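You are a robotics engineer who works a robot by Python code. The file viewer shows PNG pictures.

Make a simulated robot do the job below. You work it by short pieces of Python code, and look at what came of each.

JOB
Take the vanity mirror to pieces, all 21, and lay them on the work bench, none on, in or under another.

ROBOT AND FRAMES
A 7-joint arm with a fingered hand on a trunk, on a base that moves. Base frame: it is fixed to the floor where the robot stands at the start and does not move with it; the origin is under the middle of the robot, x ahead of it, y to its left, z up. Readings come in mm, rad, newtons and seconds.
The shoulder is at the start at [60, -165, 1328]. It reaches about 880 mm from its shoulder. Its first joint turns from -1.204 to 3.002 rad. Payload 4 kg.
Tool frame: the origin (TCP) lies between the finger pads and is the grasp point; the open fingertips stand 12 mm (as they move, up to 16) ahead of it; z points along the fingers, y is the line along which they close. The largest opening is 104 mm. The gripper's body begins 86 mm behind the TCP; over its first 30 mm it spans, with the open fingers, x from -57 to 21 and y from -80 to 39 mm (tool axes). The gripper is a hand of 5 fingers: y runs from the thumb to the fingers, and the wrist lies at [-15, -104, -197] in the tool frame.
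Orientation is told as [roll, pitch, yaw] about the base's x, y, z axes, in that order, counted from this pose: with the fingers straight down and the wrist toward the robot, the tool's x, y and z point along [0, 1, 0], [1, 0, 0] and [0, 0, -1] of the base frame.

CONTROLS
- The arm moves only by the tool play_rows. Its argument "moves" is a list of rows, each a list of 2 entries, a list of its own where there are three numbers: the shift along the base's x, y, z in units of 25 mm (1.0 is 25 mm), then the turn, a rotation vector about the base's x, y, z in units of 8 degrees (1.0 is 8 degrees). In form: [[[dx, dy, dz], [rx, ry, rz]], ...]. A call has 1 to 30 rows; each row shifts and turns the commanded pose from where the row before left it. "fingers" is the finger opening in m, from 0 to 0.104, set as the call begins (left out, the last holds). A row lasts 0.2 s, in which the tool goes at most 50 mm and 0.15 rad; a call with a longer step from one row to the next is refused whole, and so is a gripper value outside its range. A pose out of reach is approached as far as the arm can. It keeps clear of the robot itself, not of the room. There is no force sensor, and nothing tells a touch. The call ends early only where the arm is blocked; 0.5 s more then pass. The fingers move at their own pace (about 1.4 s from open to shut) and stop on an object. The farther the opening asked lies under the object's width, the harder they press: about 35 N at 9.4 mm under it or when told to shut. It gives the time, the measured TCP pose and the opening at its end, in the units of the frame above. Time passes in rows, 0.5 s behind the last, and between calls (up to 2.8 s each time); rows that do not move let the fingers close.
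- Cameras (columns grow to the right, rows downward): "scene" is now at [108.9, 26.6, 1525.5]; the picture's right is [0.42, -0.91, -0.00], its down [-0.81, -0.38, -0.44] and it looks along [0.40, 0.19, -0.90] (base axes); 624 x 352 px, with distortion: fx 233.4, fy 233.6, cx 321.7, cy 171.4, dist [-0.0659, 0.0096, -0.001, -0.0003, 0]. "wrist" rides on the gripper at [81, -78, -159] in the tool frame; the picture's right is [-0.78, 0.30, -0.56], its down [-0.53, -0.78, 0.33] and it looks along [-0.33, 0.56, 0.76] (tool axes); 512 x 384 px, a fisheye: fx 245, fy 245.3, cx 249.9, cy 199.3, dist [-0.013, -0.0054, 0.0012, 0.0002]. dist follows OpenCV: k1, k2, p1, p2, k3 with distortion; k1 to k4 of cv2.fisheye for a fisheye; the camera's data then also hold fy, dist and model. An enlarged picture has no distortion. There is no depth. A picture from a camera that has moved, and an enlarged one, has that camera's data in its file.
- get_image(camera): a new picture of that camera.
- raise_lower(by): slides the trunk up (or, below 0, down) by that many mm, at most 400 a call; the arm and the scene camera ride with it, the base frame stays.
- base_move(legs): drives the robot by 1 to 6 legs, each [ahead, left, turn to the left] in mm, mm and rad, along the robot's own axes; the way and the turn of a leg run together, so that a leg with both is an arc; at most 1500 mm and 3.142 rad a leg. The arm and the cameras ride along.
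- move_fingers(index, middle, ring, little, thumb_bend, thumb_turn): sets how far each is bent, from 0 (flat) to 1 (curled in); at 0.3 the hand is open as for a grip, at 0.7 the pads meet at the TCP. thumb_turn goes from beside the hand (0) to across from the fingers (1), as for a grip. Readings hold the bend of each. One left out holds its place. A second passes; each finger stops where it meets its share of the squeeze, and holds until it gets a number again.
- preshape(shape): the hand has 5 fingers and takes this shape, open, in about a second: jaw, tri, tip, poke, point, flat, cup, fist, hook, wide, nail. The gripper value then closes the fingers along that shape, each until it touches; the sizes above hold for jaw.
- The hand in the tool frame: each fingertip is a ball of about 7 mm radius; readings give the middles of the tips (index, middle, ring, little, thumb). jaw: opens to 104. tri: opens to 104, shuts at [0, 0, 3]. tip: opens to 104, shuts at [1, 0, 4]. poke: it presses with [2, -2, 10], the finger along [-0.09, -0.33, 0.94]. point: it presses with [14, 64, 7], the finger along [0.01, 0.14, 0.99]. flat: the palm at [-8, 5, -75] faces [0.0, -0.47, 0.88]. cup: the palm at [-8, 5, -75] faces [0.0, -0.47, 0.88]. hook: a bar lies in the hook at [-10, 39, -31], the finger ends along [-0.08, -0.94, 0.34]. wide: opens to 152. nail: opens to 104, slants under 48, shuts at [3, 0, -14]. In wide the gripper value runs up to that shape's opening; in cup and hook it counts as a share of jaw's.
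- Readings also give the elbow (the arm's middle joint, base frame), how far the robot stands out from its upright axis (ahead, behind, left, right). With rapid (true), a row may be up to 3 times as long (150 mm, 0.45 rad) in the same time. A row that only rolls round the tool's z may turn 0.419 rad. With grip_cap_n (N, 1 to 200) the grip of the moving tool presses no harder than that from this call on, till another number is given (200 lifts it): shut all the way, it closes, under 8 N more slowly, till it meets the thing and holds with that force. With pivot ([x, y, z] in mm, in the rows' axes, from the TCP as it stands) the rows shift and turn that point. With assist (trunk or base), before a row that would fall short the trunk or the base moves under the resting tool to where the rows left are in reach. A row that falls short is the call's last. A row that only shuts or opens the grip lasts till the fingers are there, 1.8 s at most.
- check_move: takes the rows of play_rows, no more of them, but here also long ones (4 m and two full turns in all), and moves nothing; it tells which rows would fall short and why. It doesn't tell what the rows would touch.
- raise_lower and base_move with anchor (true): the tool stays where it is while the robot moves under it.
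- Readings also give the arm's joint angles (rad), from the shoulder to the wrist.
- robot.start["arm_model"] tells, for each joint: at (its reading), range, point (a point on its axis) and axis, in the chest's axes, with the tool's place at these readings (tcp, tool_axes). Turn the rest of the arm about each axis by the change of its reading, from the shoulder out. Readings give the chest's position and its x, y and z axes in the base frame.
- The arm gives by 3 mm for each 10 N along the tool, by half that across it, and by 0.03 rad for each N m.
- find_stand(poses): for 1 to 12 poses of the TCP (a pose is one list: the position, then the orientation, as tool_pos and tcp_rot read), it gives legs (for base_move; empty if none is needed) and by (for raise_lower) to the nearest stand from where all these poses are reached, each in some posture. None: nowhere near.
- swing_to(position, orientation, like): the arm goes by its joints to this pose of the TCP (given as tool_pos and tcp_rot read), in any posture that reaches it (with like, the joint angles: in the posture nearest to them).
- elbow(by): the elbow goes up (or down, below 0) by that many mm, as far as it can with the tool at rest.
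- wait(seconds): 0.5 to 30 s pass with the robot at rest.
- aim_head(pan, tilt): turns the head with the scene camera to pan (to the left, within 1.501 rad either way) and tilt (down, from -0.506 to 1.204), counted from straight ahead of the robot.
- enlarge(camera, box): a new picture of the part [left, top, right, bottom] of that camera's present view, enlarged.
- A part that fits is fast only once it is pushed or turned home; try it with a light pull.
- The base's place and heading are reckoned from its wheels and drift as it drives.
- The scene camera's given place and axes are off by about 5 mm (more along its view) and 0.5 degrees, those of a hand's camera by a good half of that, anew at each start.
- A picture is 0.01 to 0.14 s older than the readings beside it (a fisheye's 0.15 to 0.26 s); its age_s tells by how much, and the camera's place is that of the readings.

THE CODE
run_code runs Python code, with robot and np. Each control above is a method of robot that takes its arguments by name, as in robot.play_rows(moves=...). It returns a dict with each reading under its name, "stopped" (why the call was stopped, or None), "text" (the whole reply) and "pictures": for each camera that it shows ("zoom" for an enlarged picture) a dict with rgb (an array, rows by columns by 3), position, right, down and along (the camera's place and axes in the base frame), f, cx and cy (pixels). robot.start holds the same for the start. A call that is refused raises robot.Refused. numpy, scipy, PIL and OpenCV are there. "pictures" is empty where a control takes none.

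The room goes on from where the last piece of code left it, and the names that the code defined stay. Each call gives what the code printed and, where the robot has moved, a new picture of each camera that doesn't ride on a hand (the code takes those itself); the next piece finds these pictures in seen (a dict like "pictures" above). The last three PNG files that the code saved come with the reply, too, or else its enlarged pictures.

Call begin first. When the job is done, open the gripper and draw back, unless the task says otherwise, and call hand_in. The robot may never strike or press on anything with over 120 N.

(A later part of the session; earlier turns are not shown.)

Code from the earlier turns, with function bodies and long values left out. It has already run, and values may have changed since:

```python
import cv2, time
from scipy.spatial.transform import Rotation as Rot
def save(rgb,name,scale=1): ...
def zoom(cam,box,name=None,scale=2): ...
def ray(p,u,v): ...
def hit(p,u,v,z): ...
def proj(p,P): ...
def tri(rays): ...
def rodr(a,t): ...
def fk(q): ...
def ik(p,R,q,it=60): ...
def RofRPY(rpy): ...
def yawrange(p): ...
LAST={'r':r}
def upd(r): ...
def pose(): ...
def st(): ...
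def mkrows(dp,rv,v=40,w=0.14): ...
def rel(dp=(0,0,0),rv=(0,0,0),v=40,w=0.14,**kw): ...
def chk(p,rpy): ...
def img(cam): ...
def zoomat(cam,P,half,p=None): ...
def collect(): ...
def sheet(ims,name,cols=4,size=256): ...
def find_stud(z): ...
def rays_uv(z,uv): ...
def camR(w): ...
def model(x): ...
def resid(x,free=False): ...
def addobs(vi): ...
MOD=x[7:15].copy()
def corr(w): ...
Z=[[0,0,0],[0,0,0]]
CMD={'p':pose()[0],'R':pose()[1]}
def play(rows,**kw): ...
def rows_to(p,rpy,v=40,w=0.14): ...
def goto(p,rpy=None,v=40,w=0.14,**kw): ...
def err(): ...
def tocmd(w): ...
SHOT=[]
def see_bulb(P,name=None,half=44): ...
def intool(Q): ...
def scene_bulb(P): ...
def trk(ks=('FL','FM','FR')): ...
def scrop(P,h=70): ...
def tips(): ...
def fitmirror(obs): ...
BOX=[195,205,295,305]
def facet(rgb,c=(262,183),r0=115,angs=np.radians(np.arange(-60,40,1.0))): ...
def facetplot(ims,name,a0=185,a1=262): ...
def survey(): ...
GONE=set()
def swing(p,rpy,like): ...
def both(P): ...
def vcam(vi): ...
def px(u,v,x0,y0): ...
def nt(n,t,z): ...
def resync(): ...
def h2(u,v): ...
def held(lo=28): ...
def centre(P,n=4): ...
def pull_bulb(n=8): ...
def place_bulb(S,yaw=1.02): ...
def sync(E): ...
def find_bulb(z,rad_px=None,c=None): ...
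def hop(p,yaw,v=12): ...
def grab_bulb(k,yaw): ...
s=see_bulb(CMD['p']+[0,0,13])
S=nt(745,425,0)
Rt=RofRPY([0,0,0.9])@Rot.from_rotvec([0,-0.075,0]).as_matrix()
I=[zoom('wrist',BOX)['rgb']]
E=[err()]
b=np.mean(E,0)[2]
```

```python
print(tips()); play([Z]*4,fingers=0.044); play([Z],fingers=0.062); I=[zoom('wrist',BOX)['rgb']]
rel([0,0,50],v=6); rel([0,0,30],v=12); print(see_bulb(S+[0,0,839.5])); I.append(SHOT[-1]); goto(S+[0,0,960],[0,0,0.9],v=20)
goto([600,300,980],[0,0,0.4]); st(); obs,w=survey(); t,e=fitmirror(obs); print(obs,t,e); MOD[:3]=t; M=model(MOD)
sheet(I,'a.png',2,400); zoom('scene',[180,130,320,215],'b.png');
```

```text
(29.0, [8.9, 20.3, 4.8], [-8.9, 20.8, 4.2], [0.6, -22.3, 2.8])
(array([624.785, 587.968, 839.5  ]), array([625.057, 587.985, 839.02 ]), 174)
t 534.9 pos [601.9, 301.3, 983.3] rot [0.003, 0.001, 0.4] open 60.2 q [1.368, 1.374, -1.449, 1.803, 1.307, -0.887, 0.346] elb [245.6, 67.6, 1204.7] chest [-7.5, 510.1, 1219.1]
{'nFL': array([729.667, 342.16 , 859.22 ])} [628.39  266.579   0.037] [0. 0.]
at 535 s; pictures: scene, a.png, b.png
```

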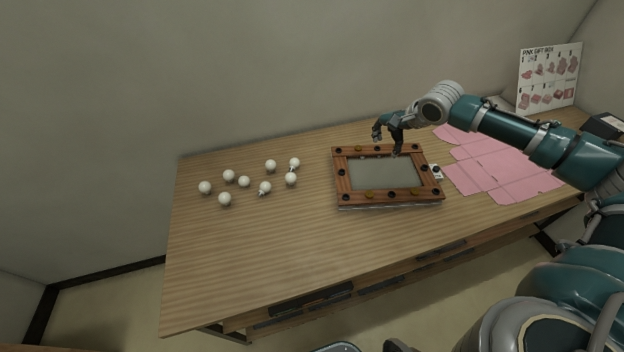

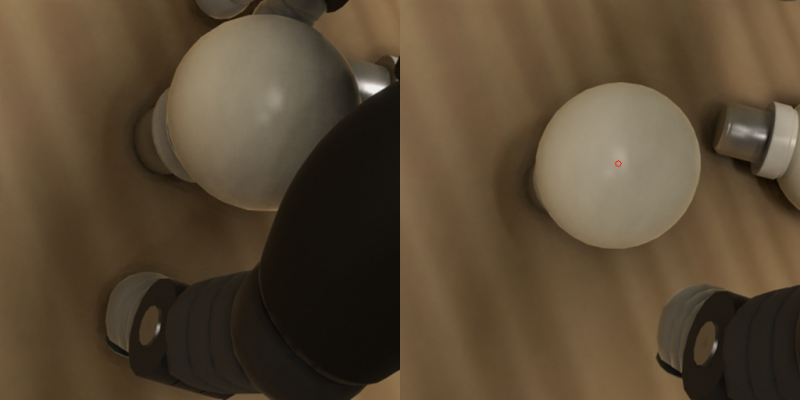

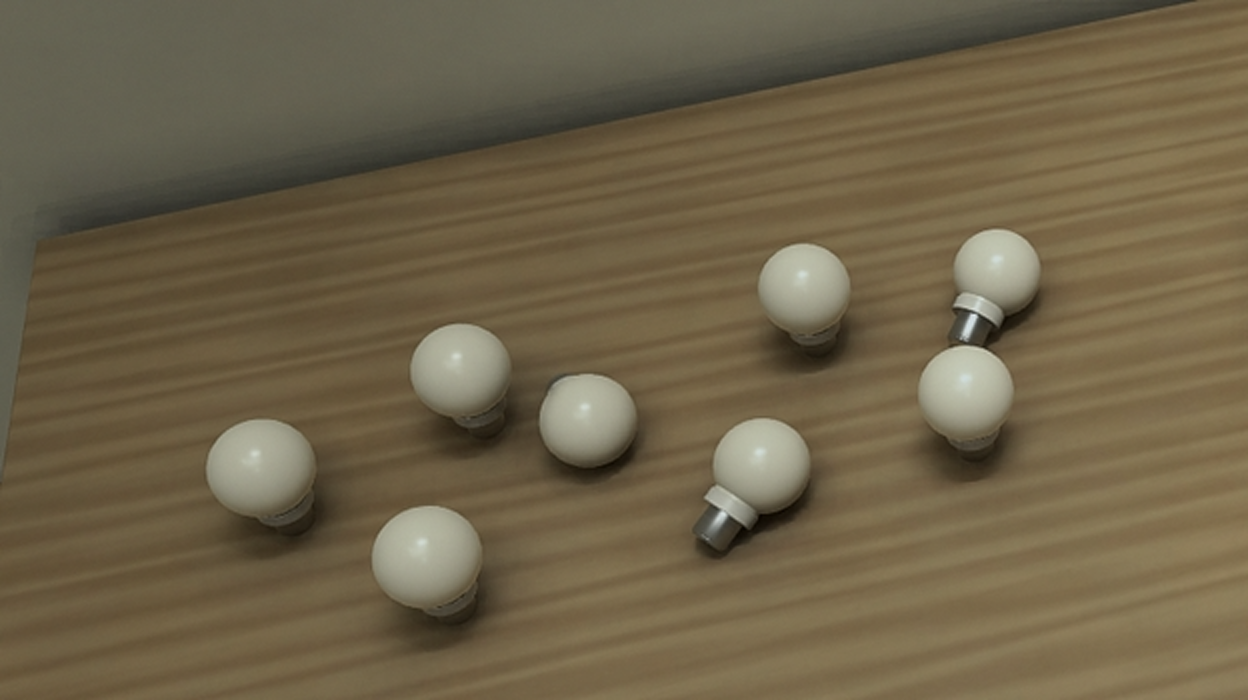

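```python
MOD[:3]=[630,268.5,-0.015]; M=model(MOD)
goto([520,480,1000],[0,0,0.6]); r=upd(robot.base_move(legs=[[0,-210,0]])); r=upd(robot.raise_lower(by=40)); resync(); upd(robot.aim_head(pan=-0.25,tilt=0.9))
swing([540,280,1000],[0,0,0.5],[0.5,0.6,-0.6,2.1,0.7,-1.5,0.4]); print(LAST['r']['text'])
def ortho(z,C,zz,half=25,res=0.1,yaw=0.0):
    # top view: up = +x(yaw), left = +y
    n=int(2*half/res); g=(np.arange(n)-n/2+0.5)*res; U,V=np.meshgrid(g,g)
    ex=np.array([np.cos(yaw),np.sin(yaw)]); ey=np.array([-np.sin(yaw),np.cos(yaw)])
    XY=np.array(C[:2])-V.ravel()[:,None]*ex-U.ravel()[:,None]*ey
    uv=proj(z,np.c_[XY,np.full(len(XY),zz)]).astype(np.float32)
    return cv2.remap(z['rgb'],uv[:,0].reshape(n,n),uv[:,1].reshape(n,n),cv2.INTER_LINEAR)
def see_nut(P,half=36):
    P=np.array(P,float); z=zoomat('wrist',P,half)
    if z is None: return None
    z=tocmd(corr(z)); o=ortho(z,P,P[2],20,0.1); g=np.log(o[...,:2].astype(np.float32).mean(2)+10)
    yy,xx=np.mgrid[-50:51,-50:51]; rr=np.hypot(xx,yy)*0.1
    T=np.where(rr<1.9,1.0,np.where(rr<2.9,0,1.0)).astype(np.float32); T=cv2.GaussianBlur(T,(0,0),2)
    c=cv2.matchTemplate(g,T,cv2.TM_CCOEFF_NORMED); j=np.unravel_index(c.argmax(),c.shape)
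    v,u=j[0]+50,j[1]+50; Q=np.array([P[0]-(v-199.5)*0.1,P[1]-(u-199.5)*0.1,P[2]])
    o2=ortho(z,Q,P[2],20,0.1); SHOT.append(o2); del SHOT[:-40]; LAST['z']=z
    return Q,float(c.max())
obs={}
for k in ('nNL','nNR','nFL','nFR'):
    s=see_nut(M[k]); print(k,s)
    if s and s[1]>0.5: obs[k]=s[0]
sheet(SHOT[-4:],'a.png',4,400)
t,e=fitmirror(obs); print(t,e)
```

```text
time_s: 543.9
tool_pos: [540.6, 279.7, 999.7]
tcp_rot: [-0.001, -0.003, 0.5]
opening: 60.2
shape: tri
bend: [0.46, 0.46, 0.95, 0.96, 0.48, 1.0]
fingertips: [[8.7, 37.8, 3.8], [-8.8, 37.8, 4.3], [-25.1, -7.0, -55.0], [-36.0, -8.1, -61.9], [0.3, -39.4, 3.4]]
joint angles: [0.494, 0.754, -0.466, 2.232, 0.688, -1.571, 0.546]
elbow: [322.9, -25.7, 1042.9]
trunk travel left (down, up): [-753.0, 157.0]
robot x, y, heading: [41.4, 306.1, 0.242]
stands out: [552.0, 240.0, 240.0, 472.0]
chest position: [41.7, 302.2, 1258.3]
chest axes: [[0.9716, 0.2366, -0.0019], [-0.2366, 0.9716, 0.0027], [0.0025, -0.0022, 1.0]]
head pan, tilt: [-0.251, 0.902]
nNL (array([524.452, 344.008, 859.22 ]), 0.8363011479377747)
nNR (array([522.598, 200.211, 859.22 ]), 0.8208783864974976)
nFL (array([731.602, 341.489, 859.22 ]), 0.832375705242157)
nFR (array([730.348, 203.092, 859.22 ]), 0.2702237367630005)
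[627.277 270.915  -0.011] [-0.354 -0.13  -0.103  0.063  0.457  0.067]
at 544 s; pictures: scene, a.png
```

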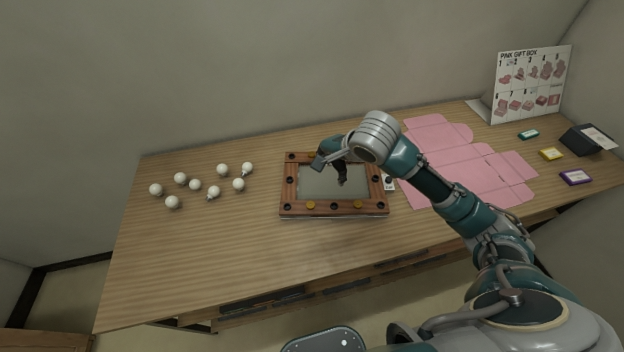

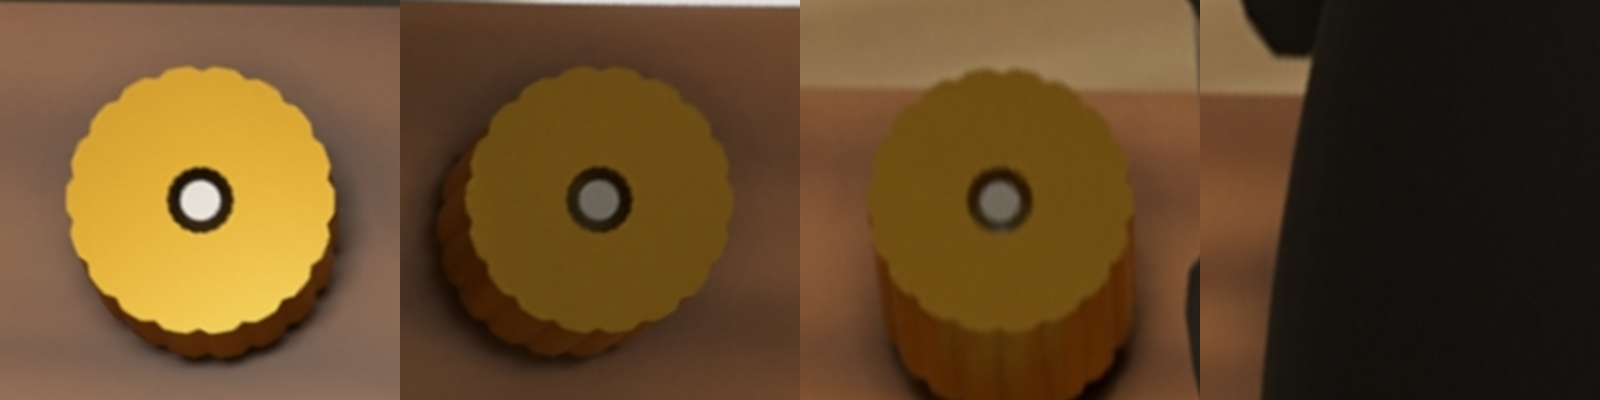

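```python
MOD[:3]=t; M=model(MOD)
def centre_nut(P,n=4,tol=0.9):
    for i in range(n+1):
        s=see_nut(P)
        if s is None or s[1]<0.55: raise RuntimeError('bad sight %s'%(s,))
        d=intool(s[0]); print('  in tool',d,round(s[1],2))
        P=s[0]
        if np.hypot(d[0],d[1])<tol or i==n: break
        rel(CMD['R']@np.r_[d[:2]*0.8,0])
    return P
P=M['nNL'].copy(); yaw=-0.2
print([ (y,'every' in chk(P,[0,0,y])) for y in (-1,-0.6,-0.2,2,2.6,3)])
goto(P+[0,0,40],[0,0,yaw],fingers=0.044); s=see_nut(P); print(s,err()); z1=LAST['z']; P=s[0]
goto(P+[0,0,12],v=10); s=see_nut(P); print(s,err()); z2=LAST['z']; print(tri([ray(z1,*proj(z1,P)[0]),ray(z2,*proj(z2,s[0])[0])]))
goto(s[0]+[0,0,0],v=5); P=centre_nut(s[0]); print(err(),LAST['r']['elbow']); I=[zoom('wrist',BOX)['rgb'],SHOT[-1]]
play([Z]*5,fingers=0.017,grip_cap_n=15); print(tips(),err()); see_nut(P); I+=[zoom('wrist',BOX)['rgb'],SHOT[-1]]
sheet(I,'a.png',2,500)
```

```text
[(-1, True), (-0.6, True), (-0.2, True), (2, True), (2.6, True), (3, True)]
(array([526.148, 345.429, 859.22 ]), 0.8412014245986938) [-0.498 -1.679 -0.62  -1.18  -0.78  -2.   ]
(array([527.598, 343.879, 859.22 ]), 0.8315966129302979) [-0.848 -0.029 -0.22  -0.781  1.179 -0.999]
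(array([518.858, 356.223, 882.171]), [0.3, 0.3])
  in tool [0.944 0.88  0.   ] 0.81
  in tool [0.446 1.195 0.   ] 0.81
  in tool [ 0.381 -0.585  0.   ] 0.82
[-0.946 -0.939 -0.22  -1.179 -0.781 -1.   ] [285.8, 77.5, 962.0]
(20.5, [10.1, 16.2, 3.2], [-10.3, 15.7, 3.3], [-0.6, -17.9, 1.8]) [-0.646  0.961  0.08  -2.159 -0.584  0.999]
at 551 s; pictures: scene, a.png
```

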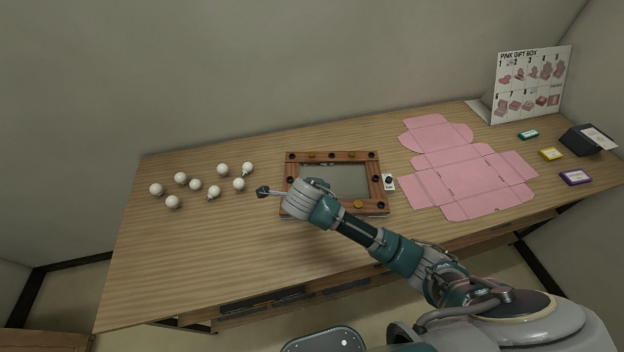

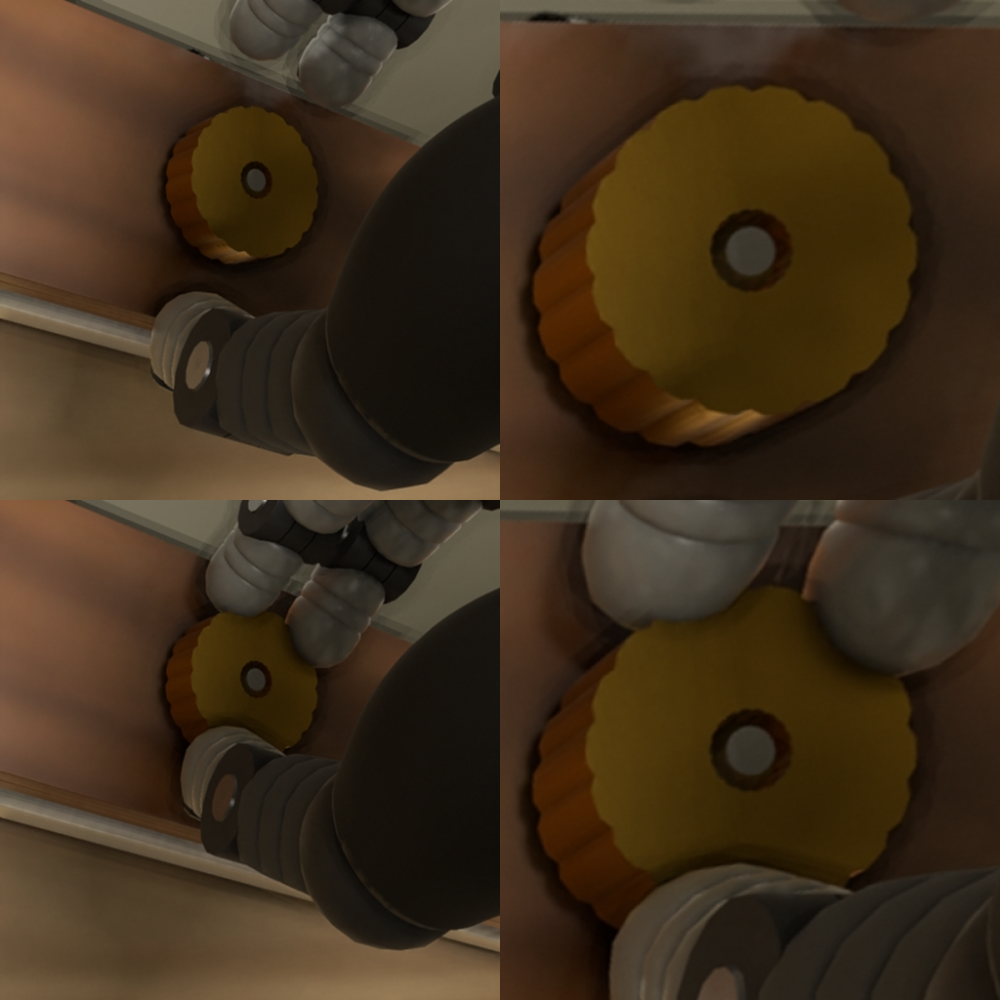

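```python
play([Z]*3,fingers=0.044); goto(CMD['p']+[0,0,4],[0,0,1.57]); E=[err()]; rel([0,0,-3]); E.append(err()); print(np.array(E)); I=[]
for i in range(7):
    rel([0,0,-1.5]); e=err(); print(CMD['p'][2],e,tips()); I.append(zoom('wrist',BOX)['rgb'])
    if e[2]-np.mean(E,0)[2]>2.6: break
I.append(scrop(CMD['p']-[0,0,5],70)); sheet(I[-4:],'a.png',2,500)
```

```text
[[-0.846  0.161 -1.42   4.    -0.005 -1.   ]
 [-0.046  1.561 -0.32   2.    -0.003 -1.   ]]
858.7200563607198 [-0.746  1.161 -0.02   4.    -0.005 -1.   ] (44.0, [8.6, 28.8, 3.8], [-8.2, 28.9, 3.7], [0.0, -29.5, 3.2])
857.2200563607198 [ 0.054  1.561  0.38   2.    -0.003 -1.   ] (44.0, [8.6, 28.8, 3.8], [-8.2, 28.9, 3.7], [0.0, -29.5, 3.2])
855.7200563607198 [-0.946  0.261 -0.82   2.    -0.003 -1.   ] (44.0, [8.6, 28.8, 3.8], [-8.2, 28.9, 3.7], [0.0, -29.5, 3.2])
854.2200563607198 [-1.446  0.161  0.88   3.997 -2.005 -1.004] (44.0, [8.6, 28.8, 3.8], [-8.2, 28.9, 3.7], [0.0, -29.5, 3.2])
852.7200563607198 [-1.446  0.061  2.28   3.997 -2.005 -1.004] (44.4, [8.6, 28.8, 3.8], [-9.1, 28.9, 4.2], [0.0, -29.5, 3.2])
at 560 s; pictures: scene, a.png
```

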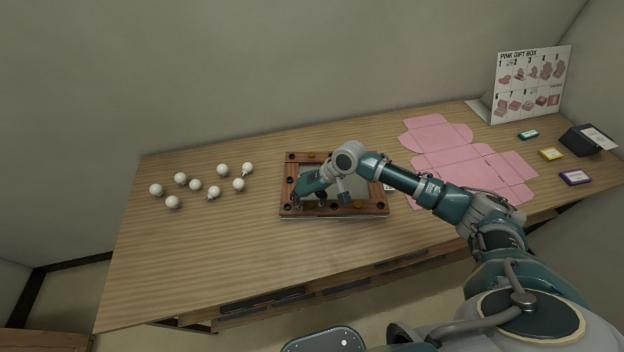

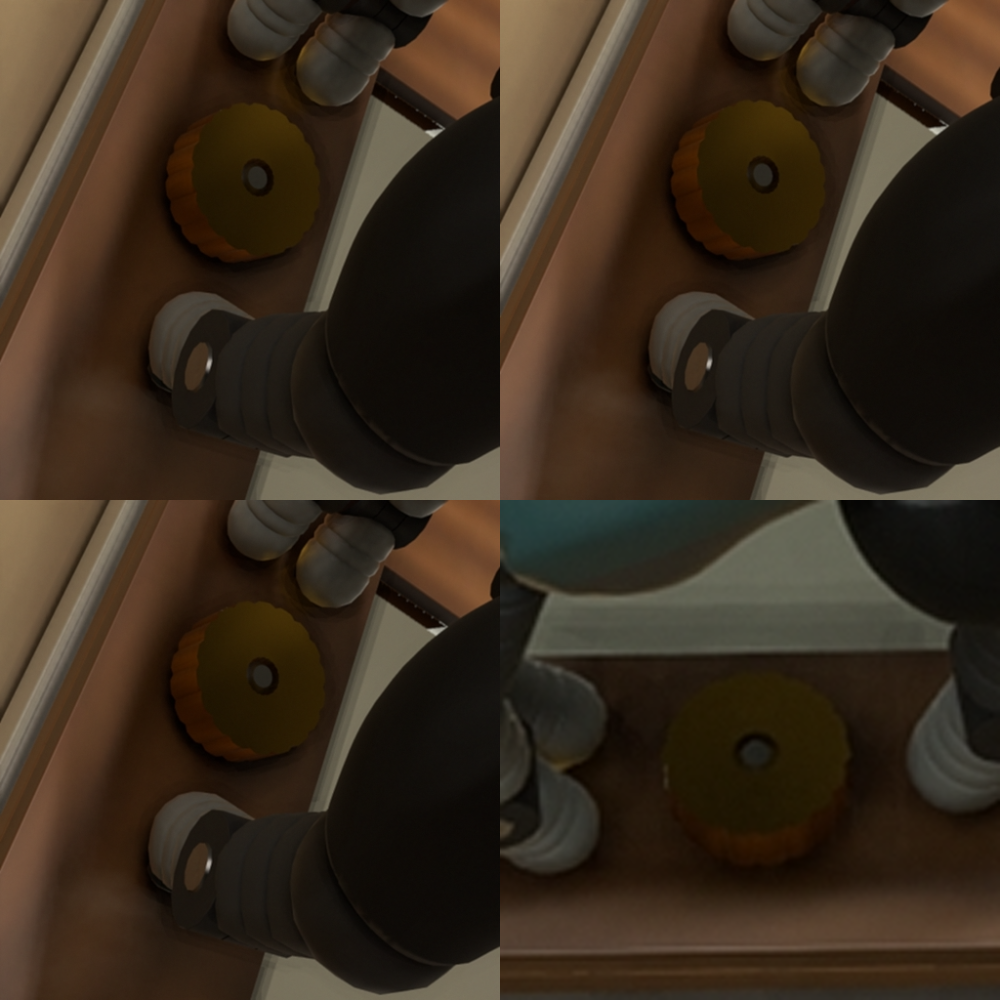

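```python
rel([0,0,9]); rs=[]
for yaw in (2.6,1.6,0.6,-0.5):
    goto(CMD['p'],[0,0,yaw]); s=see_nut(P); zc=LAST['z']; rs.append(ray(zc,*proj(zc,s[0])[0])); print(yaw,s,err(),LAST['r']['elbow'])
Pn,e=tri(rs); print(Pn,e)
```

```text
2.6 (array([528.398, 341.879, 859.22 ]), 0.8082403540611267) [ 0.554 -0.139 -0.82   3.438  3.766 -2.002] [411.9, 64.0, 1080.5]
1.6 (array([526.298, 344.279, 859.22 ]), 0.7592878937721252) [ 0.654 -0.839 -0.12   0.833  6.025 -2.997] [359.0, -18.1, 1065.6]
0.6 (array([525.498, 344.279, 859.22 ]), 0.7929362654685974) [ 0.754 -0.939  0.08   5.856 -3.273 -4.991] [306.4, -11.0, 1016.5]
-0.5 (array([527.298, 345.279, 859.22 ]), 0.8078292012214661) [ 0.454  1.161 -0.42   0.479  0.878 -0.   ] [289.6, 111.4, 957.5]
[527.492 344.187 856.929] [0.8, 1.2, 0.5, 0.4]
at 568 s; pictures: scene, 1262_zoom.png, 1265_zoom.png, 1268_zoom.png
```

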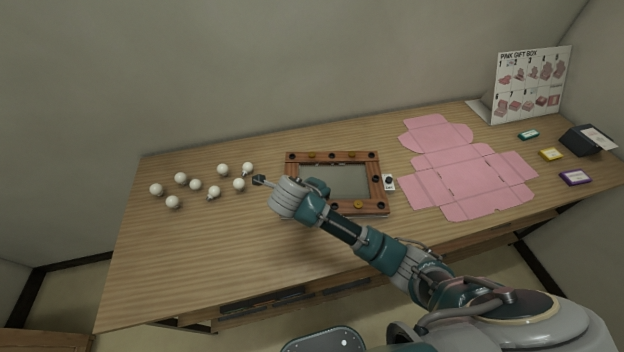

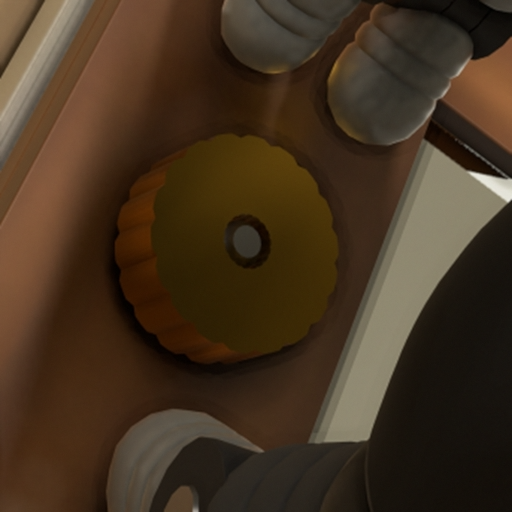

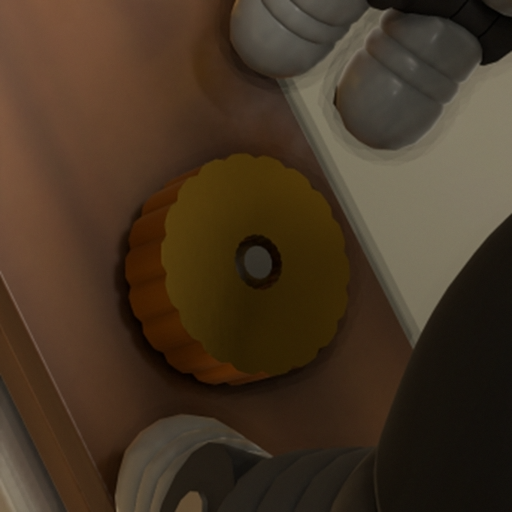

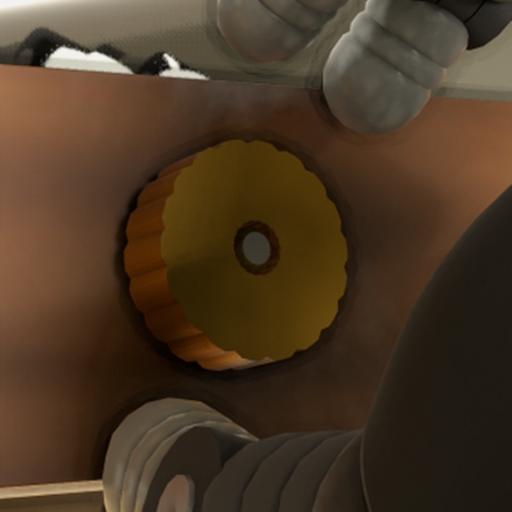

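```python
MOD[7]=857.0; M=model(MOD); P=np.r_[Pn[:2],857.0]
goto(P+[0,0,-0.7],[0,0,-0.3],v=4); s=see_nut(P); print(intool(s[0]),err())
play([Z]*5,fingers=0.016,grip_cap_n=16); print(tips(),err()); see_nut(P); I=[SHOT[-1]]
for a in (0.1,0.1,0.1,0.1,0.1,0.1,0.1):
    rel(rv=[0,0,a]); s=see_nut(P); print(tips(),err(),intool(s[0]),round(s[1],2)); I.append(SHOT[-1])
    if tips()[0]<16 or np.hypot(*intool(s[0])[:2])>3.5: break
sheet(I,'a.png',4,400)
```

```text
[-0.818  1.247 -0.7  ] [-0.592  0.413 -0.3   -3.296  6.256 -0.987]
(21.9, [9.0, 16.8, 3.4], [-9.0, 17.2, 2.4], [-0.2, -18.1, 1.8]) [-0.092  0.113 -0.3   -3.296  6.256 -0.987]
(22.2, [8.2, 18.1, 3.9], [-9.3, 15.5, 2.3], [0.5, -17.2, 1.8]) [-0.392 -1.187 -1.4    2.559  2.54  -2.003] [-0.916  2.277 -0.7  ] 0.75
(22.9, [7.9, 16.9, 4.1], [-9.3, 15.5, 2.3], [1.6, -18.1, 1.9]) [ 0.008 -0.987 -1.5   -1.891  1.194  1.001] [ 0.005  1.557 -0.7  ] 0.76
(20.8, [9.2, 17.2, 4.6], [-9.3, 15.5, 2.3], [0.7, -17.1, 1.9]) [-0.192 -1.187 -1.1   -2.997 -3.003  1.995] [-0.15  1.25 -0.7 ] 0.75
(20.6, [9.3, 17.0, 4.1], [-9.3, 15.5, 2.3], [0.7, -17.1, 1.9]) [ 0.608 -0.387  0.5    0.791  2.091  3.999] [-1.368 -0.891 -0.7  ] 0.77
(20.5, [9.0, 16.6, 3.9], [-9.3, 15.5, 2.3], [0.7, -17.1, 1.9]) [ 0.608 -0.387  0.3   -0.196  0.981 -6.   ] [-0.37  -0.942 -0.7  ] 0.77
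(20.7, [9.0, 16.6, 3.9], [-9.3, 15.5, 2.3], [0.7, -17.1, 1.9]) [ 0.908 -0.187  0.2   -1.176  3.823 -3.   ] [-0.267 -0.658 -0.7  ] 0.77
(20.0, [9.0, 16.6, 3.9], [-9.3, 15.5, 2.3], [0.5, -17.4, 2.5]) [ 0.008 -0.287 -1.5   -0.781  1.841  2.   ] [-0.508  0.817 -0.7  ] 0.74
at 576 s; pictures: scene, a.png
```

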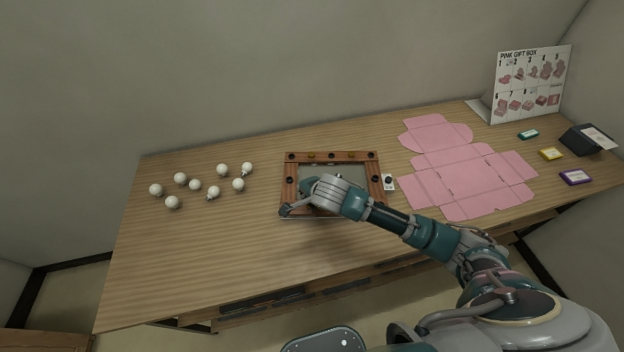

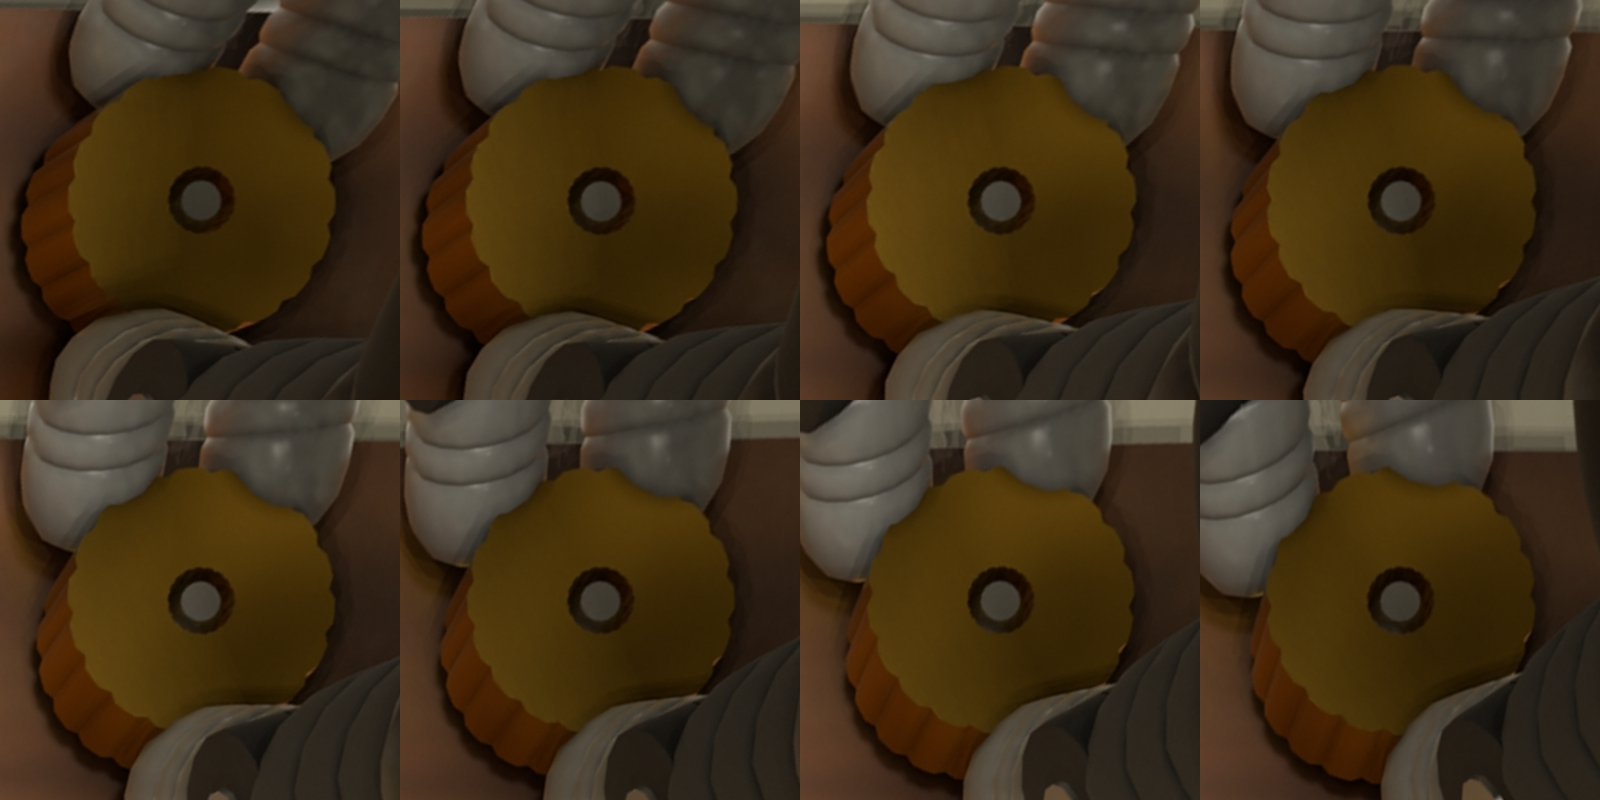

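```python
I=[]
for a in [0.42]*6:
    rel([0,0,0.1],rv=[0,0,a],w=0.15); s=see_nut(P); print(tips(),err(),intool(s[0]),round(s[1],2)); I.append(SHOT[-1])
    if tips()[0]<16 or np.hypot(*intool(s[0])[:2])>4.5: break
sheet(I,'a.png',3,400); st()
```

```text
(19.9, [9.3, 16.3, 3.6], [-8.8, 14.9, 3.0], [0.0, -17.6, 2.1]) [ 1.308  0.413 -0.3   -4.383  4.098 -2.   ] [-0.1   -1.206 -0.6  ] 0.75
(19.9, [9.3, 16.3, 3.6], [-8.8, 14.9, 3.0], [0.0, -17.6, 2.1]) [ 1.108  0.313 -0.5    5.674 -1.952 -1.   ] [ 0.522 -1.712 -0.5  ] 0.73
(19.9, [9.1, 16.2, 3.2], [-8.8, 14.9, 3.0], [0.0, -17.6, 2.1]) [ 1.508  0.813 -0.5    4.25  -2.634 -1.006] [ 0.919 -2.98  -0.4  ] 0.73
(19.9, [9.6, 14.9, 3.2], [-8.8, 14.9, 3.0], [-0.4, -17.9, 3.3]) [ 1.308  0.913 -0.5    3.03  -7.471  1.004] [ 1.808 -0.88  -0.3  ] 0.77
(19.9, [9.6, 14.9, 3.2], [-8.9, 13.9, 2.7], [0.2, -18.4, 3.2]) [ 0.308  2.113 -0.6    4.199  0.61   0.995] [ 2.975 -2.784 -0.2  ] 0.81
(20.7, [9.3, 16.3, 2.8], [-7.2, 15.2, 3.0], [0.9, -18.1, 2.7]) [ 0.408  2.413 -0.9    4.557  2.057  3.994] [ 2.445 -0.295 -0.1  ] 0.69
t 581.3 pos [527.9, 346.6, 856.0] rot [-0.004, -0.003, 2.924] open 20.7 q [0.984, 0.454, -1.182, 1.225, 1.639, -1.751, -1.965] elb [427.3, 92.1, 1092.6] chest [45.5, 305.3, 1258.8]
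at 581 s; pictures: scene, a.png
```

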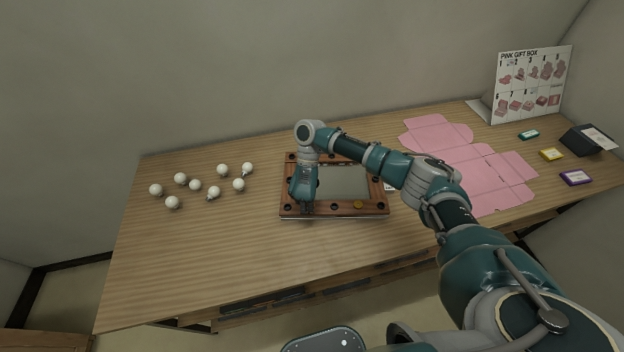

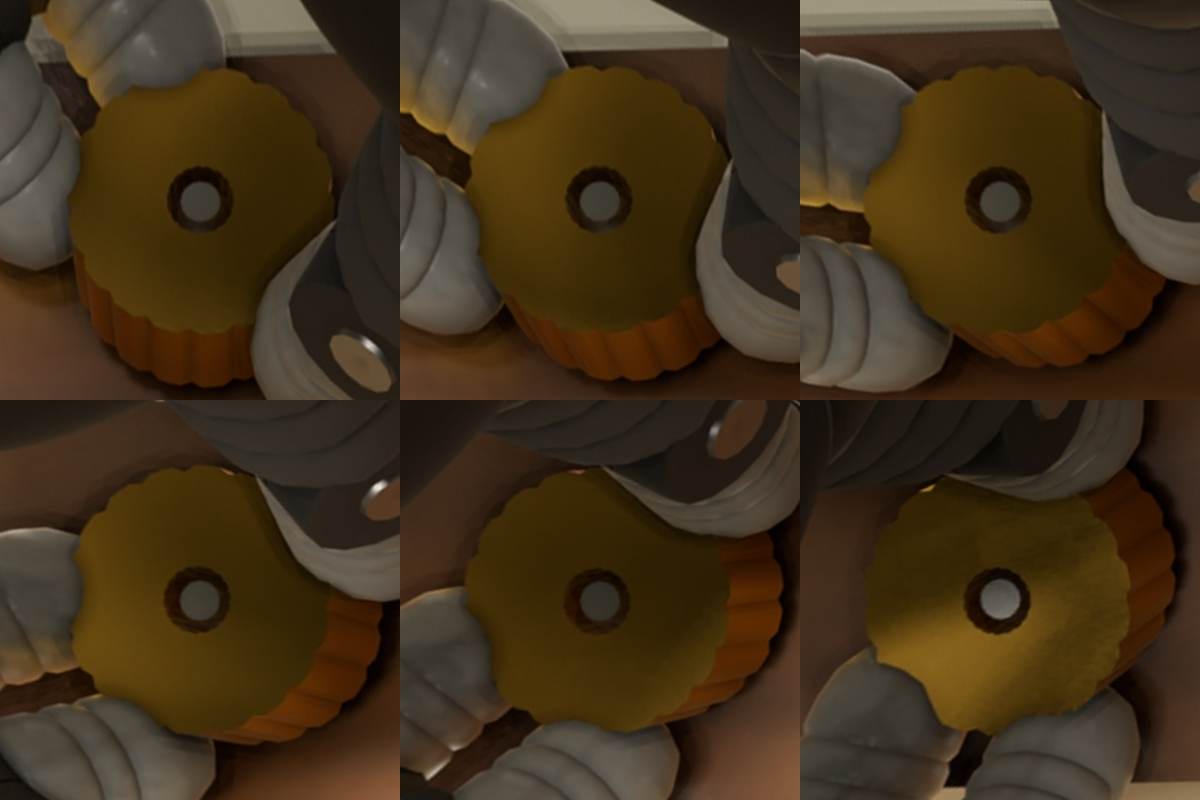

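```python
I=[zoom('wrist',[220,225,284,289])['rgb']]
for i in range(3):
    rel([0,0,1.3]); print(tips(),err()); I.append(zoom('wrist',[220,225,284,289])['rgb'])
sheet(I,'a.png',4,400)
```

```text
(20.7, [9.3, 16.3, 2.8], [-7.2, 15.2, 3.0], [0.9, -18.1, 2.7]) [ 0.308  2.213 -1.9    4.339  1.085  5.996]
(20.7, [9.3, 16.3, 2.8], [-7.2, 15.2, 3.0], [0.9, -18.1, 2.7]) [ 1.408  0.413 -3.8    3.579  2.278  5.995]
(20.6, [9.3, 16.3, 2.8], [-7.2, 15.2, 3.0], [0.9, -18.1, 2.7]) [ 1.208  0.413 -5.     3.362  1.302  5.997]
at 582 s; pictures: scene, a.png
```

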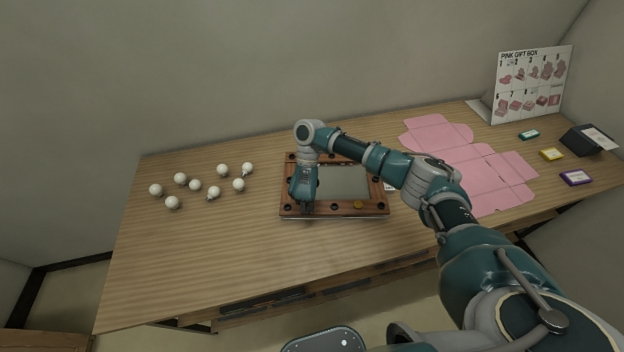

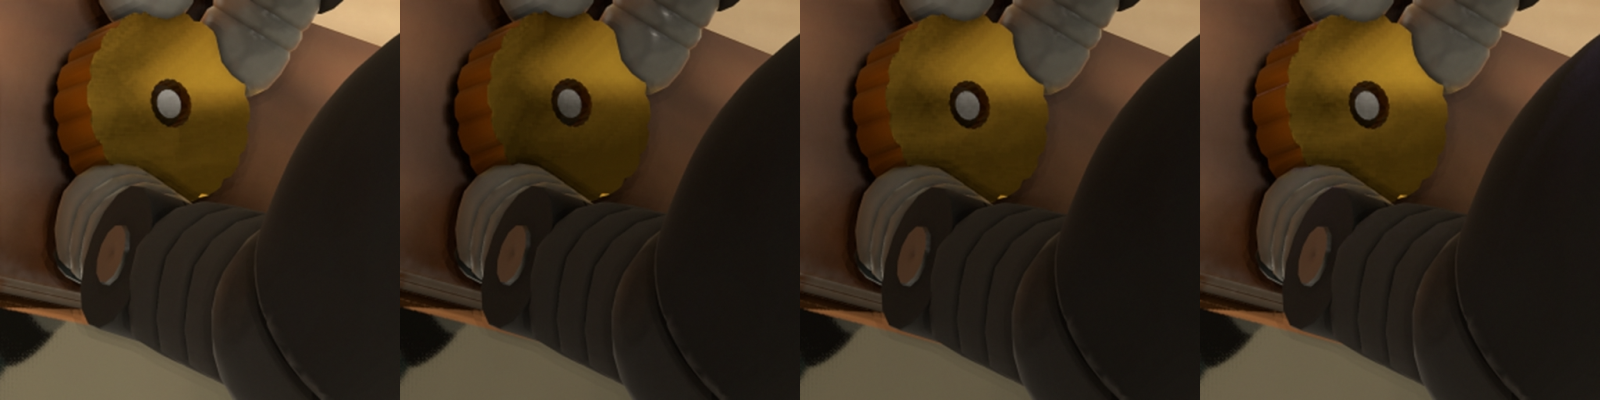

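```python
rel([0,0,-3.9])
NB=[220,225,284,289]
def stroke(P,y0=-0.3,y1=2.9,rise=0.5,pull=2.5):
    play([Z]*2,fingers=0.038); goto([P[0],P[1],P[2]+1.5],None); goto(CMD['p'],[0,0,y0],w=0.35)
    rel([0,0,-2.2]); s=see_nut(P); d=intool(s[0])
    if s[1]<0.5 or np.hypot(*d[:2])>6: raise RuntimeError('nut not seen %s %s'%(s,d))
    if np.hypot(*d[:2])>1.5: rel(CMD['R']@np.r_[d[:2]*0.6,0])
    play([Z]*4,fingers=0.016,grip_cap_n=14); o0=tips()[0]
    n=4
    for i in range(n):
        rel([0,0,rise/n],rv=[0,0,(y1-y0)/n],w=0.2); s=see_nut(P+[0,0,rise*i/n]); d2=intool(s[0])
        if tips()[0]<16 or np.hypot(*d2[:2])>5: print(tips(),d2,s); raise RuntimeError('stroke trouble')
    a=zoom('wrist',NB)['rgb']; e0=err(); rel([0,0,pull]); e1=err(); b=zoom('wrist',NB)['rgb']
    print('start',d[:2],o0,'end',d2[:2],tips()[0],'pull dz',round(e1[2]-e0[2],1),'elb',LAST['r']['elbow'],'q',LAST['r']['joint angles'])
    rel([0,0,-pull]); return P+[0,0,rise],[a,b]
P=P+[0,0,0.5]; I=[]
for i in range(2):
    P,ims=stroke(P); I+=ims
sheet(I,'a.png',4,400)
```

```text
start [-0.392  0.592] 21.1 end [-0.549  0.908] 21.5 pull dz -2.0 elb [469.7, 167.4, 1193.7] q [1.391, 0.264, -1.936, 1.351, 1.566, -1.775, -3.002]
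start [1.232 0.09 ] 21.6 end [1.611 0.478] 21.5 pull dz -2.0 elb [469.8, 164.6, 1188.0] q [1.379, 0.272, -1.915, 1.37, 1.534, -1.784, -3.0]
at 599 s; pictures: scene, a.png
```

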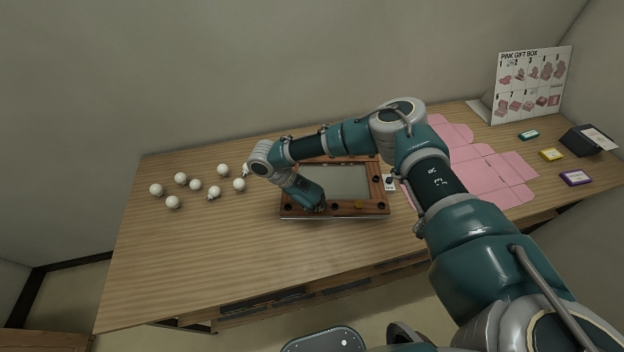

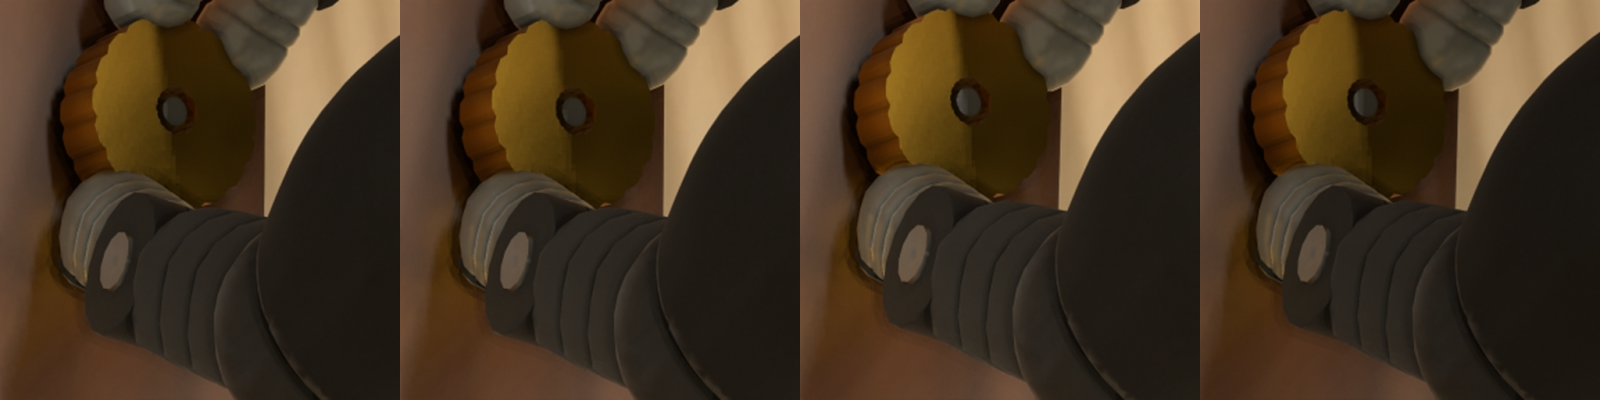

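```python
print(LAST['r']['text']); print(err())
def play(rows,**kw):
    for i in range(0,len(rows),30):
        ch=[[[float(x) for x in a],[float(x) for x in b]] for a,b in rows[i:i+30]]
        r=upd(robot.play_rows(moves=ch,**kw))
        for a,b in ch:
            CMD['p']=CMD['p']+np.array(a)*25; CMD['R']=Rot.from_rotvec(np.radians(np.array(b)*8)).as_matrix()@CMD['R']
        e=err()
        if r.get('stopped') or 'short' in r['text'] or np.linalg.norm(e[:3])>14 or np.linalg.norm(e[3:])>60:
            print(r['text'][:400],e); resync(); raise RuntimeError('stopped or short')
    return r
```

```text
time_s: 598.8
tool_pos: [528.3, 345.0, 856.6]
tcp_rot: [0.008, 0.005, -1.894]
opening: 21.5
shape: tri
bend: [0.63, 0.64, 1.0, 1.0, 0.62, 1.0]
fingertips: [[8.7, 16.3, 3.5], [-9.4, 15.7, 2.7], [-25.2, -5.1, -65.3], [-37.1, -5.3, -70.1], [0.6, -17.9, 3.1]]
joint angles: [1.41, 0.26, -1.963, 1.367, 1.574, -1.752, -3.002]
elbow: [470.3, 164.0, 1199.6]
joints allow a turn about the tool's z of: [2.967, 0.0]
trunk travel left (down, up): [-753.0, 157.0]
robot x, y, heading: [41.4, 306.1, 0.242]
stands out: [581.0, 240.0, 240.0, 312.0]
chest position: [43.4, 305.3, 1258.8]
chest axes: [[0.9716, 0.2367, -0.0033], [-0.2367, 0.9716, 0.0008], [0.0034, 0.0, 1.0]]
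head pan, tilt: [-0.251, 0.902]
[   0.808    0.813   -1.2     -5.053   -9.051 1489.153]
at 599 s; pictures: none, as the robot has not moved
```

```python
resync(); YAW={'y':4.389}
def toyaw(y,dp=(0,0,0),w=0.3):
    rel(dp,rv=[0,0,y-YAW['y']],w=w); YAW['y']=y
play([Z]*2,fingers=0.038); rel([0,0,2.5]); E=[]
for y in (3.0,1.5): toyaw(y,w=0.14); E.append(err())
sync(E); goto(CMD['p'],[0,0,1.5]); print(err()); st()
def stroke(P,y0=-0.4,y1=3.1,rise=0.5,pull=2.5):
    play([Z]*2,fingers=0.038); goto([P[0],P[1],P[2]+1.5],None); toyaw(y0)
    rel([0,0,-2.2]); s=see_nut(P); d=intool(s[0])
    if s[1]<0.4 or np.hypot(*d[:2])>6: raise RuntimeError('nut not seen %s %s'%(s,d))
    if np.hypot(*d[:2])>1.5: rel(CMD['R']@np.r_[d[:2]*0.6,0])
    play([Z]*4,fingers=0.016,grip_cap_n=14); o0=tips()[0]; a=zoom('wrist',NB)['rgb']
    n=4
    for i in range(n):
        toyaw(y0+(y1-y0)*(i+1)/n,[0,0,rise/n],w=0.14); s=see_nut(P+[0,0,rise*i/n]); d2=intool(s[0])
        if tips()[0]<16 or np.hypot(*d2[:2])>5: print(tips(),d2,s); raise RuntimeError('stroke trouble')
    e0=err(); rel([0,0,pull]); e1=err(); b=zoom('wrist',NB)['rgb']
    print('start',d[:2],o0,'end',d2[:2],tips()[0],'pull dz',round(e1[2]-e0[2],1),'elb',LAST['r']['elbow'],'q',LAST['r']['joint angles'])
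    rel([0,0,-pull]); return P+[0,0,rise],[a,b]
P=np.r_[Pn[:2],857.5]; I=[]
P,ims=stroke(P); I+=ims
sheet(I,'a.png',2,500)
```

```text
[0.95  1.8   0.05  3.061 0.793 5.001]
t 606.5 pos [527.1, 343.6, 858.5] rot [0.001, -0.003, 1.505] open 38.5 q [1.319, 0.86, -1.855, 1.759, 1.63, -0.541, -0.515] elb [414.8, -26.0, 1195.0] chest [43.6, 302.7, 1258.3]
start [-1.323 -0.689] 21.5 end [ 3.641 -0.302] 19.4 pull dz -2.8 elb [462.6, 108.7, 1172.9] q [1.304, 0.436, -1.749, 1.192, 2.0, -1.555, -2.171]
at 620 s; pictures: scene, a.png
```

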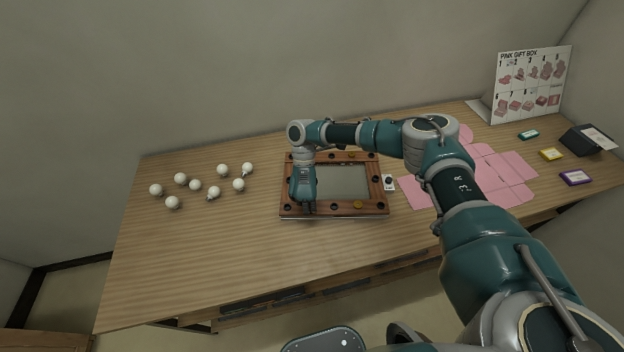

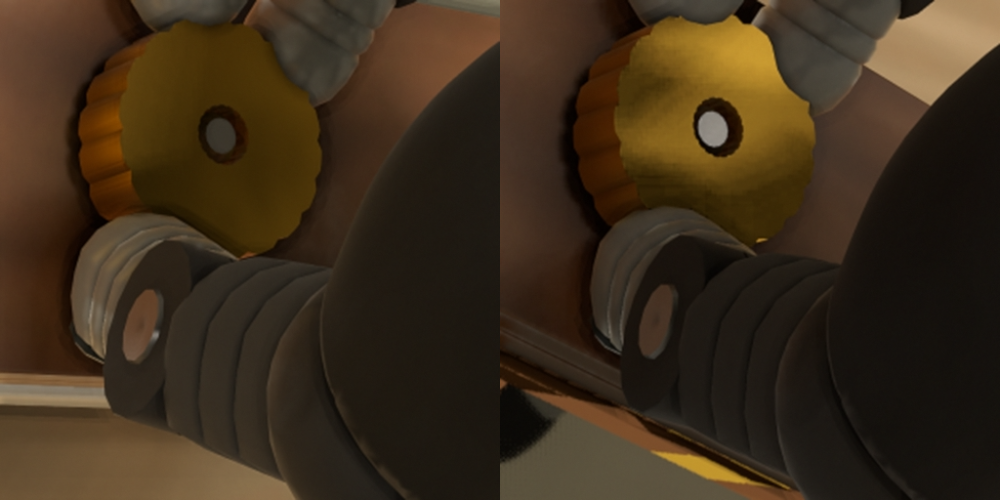

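```python
def see_nut(P,half=36):
    P=np.array(P,float); z=zoomat('wrist',P,half)
    if z is None: return None
    z=tocmd(corr(z)); o=ortho(z,P,P[2],20,0.1); g=np.log(np.maximum(o[...,1].astype(np.float32)-o[...,2],0)+8); g2=np.log(o[...,1].astype(np.float32)+8)
    g=np.minimum(g-cv2.blur(g,(121,121)),g2-cv2.blur(g2,(121,121)))
    yy,xx=np.mgrid[-50:51,-50:51]; rr=np.hypot(xx,yy)*0.1
    T=cv2.GaussianBlur(np.where(rr<3.25,0,1.0).astype(np.float32),(0,0),2)
    c=cv2.matchTemplate(g,T,cv2.TM_CCOEFF_NORMED); j=np.unravel_index(c.argmax(),c.shape)
    v,u=j[0]+50,j[1]+50; Q=np.array([P[0]-(v-199.5)*0.1,P[1]-(u-199.5)*0.1,P[2]])
    o2=ortho(z,Q,P[2],20,0.1); SHOT.append(o2); del SHOT[:-40]; LAST['z']=z
    return Q,float(c.max())
print(see_nut(P),intool(see_nut(P)[0])); I=[]
for i in range(3):
    P,ims=stroke(P,rise=0.55); I+=ims
sheet(I[0::2]+I[1::2],'a.png',3,400)
```

```text
(array([526.342, 342.537, 858.   ]), 0.9710304141044617) [ 1.696  1.08  -0.7  ]
start [-1.783 -0.495] 20.7 end [1.498 0.398] 20.1 pull dz -1.3 elb [461.0, 104.5, 1164.0] q [1.285, 0.449, -1.703, 1.208, 1.972, -1.574, -2.152]
start [-2.513 -1.706] 21.8 end [1.697 0.85 ] 21.4 pull dz -3.3 elb [460.9, 103.7, 1161.8] q [1.267, 0.449, -1.681, 1.203, 1.951, -1.58, -2.15]
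start [-3.654  0.731] 20.3 end [0.826 1.567] 20.2 pull dz -2.1 elb [457.5, 103.5, 1161.2] q [1.262, 0.449, -1.669, 1.199, 1.948, -1.593, -2.154]
at 670 s; pictures: scene, a.png
```

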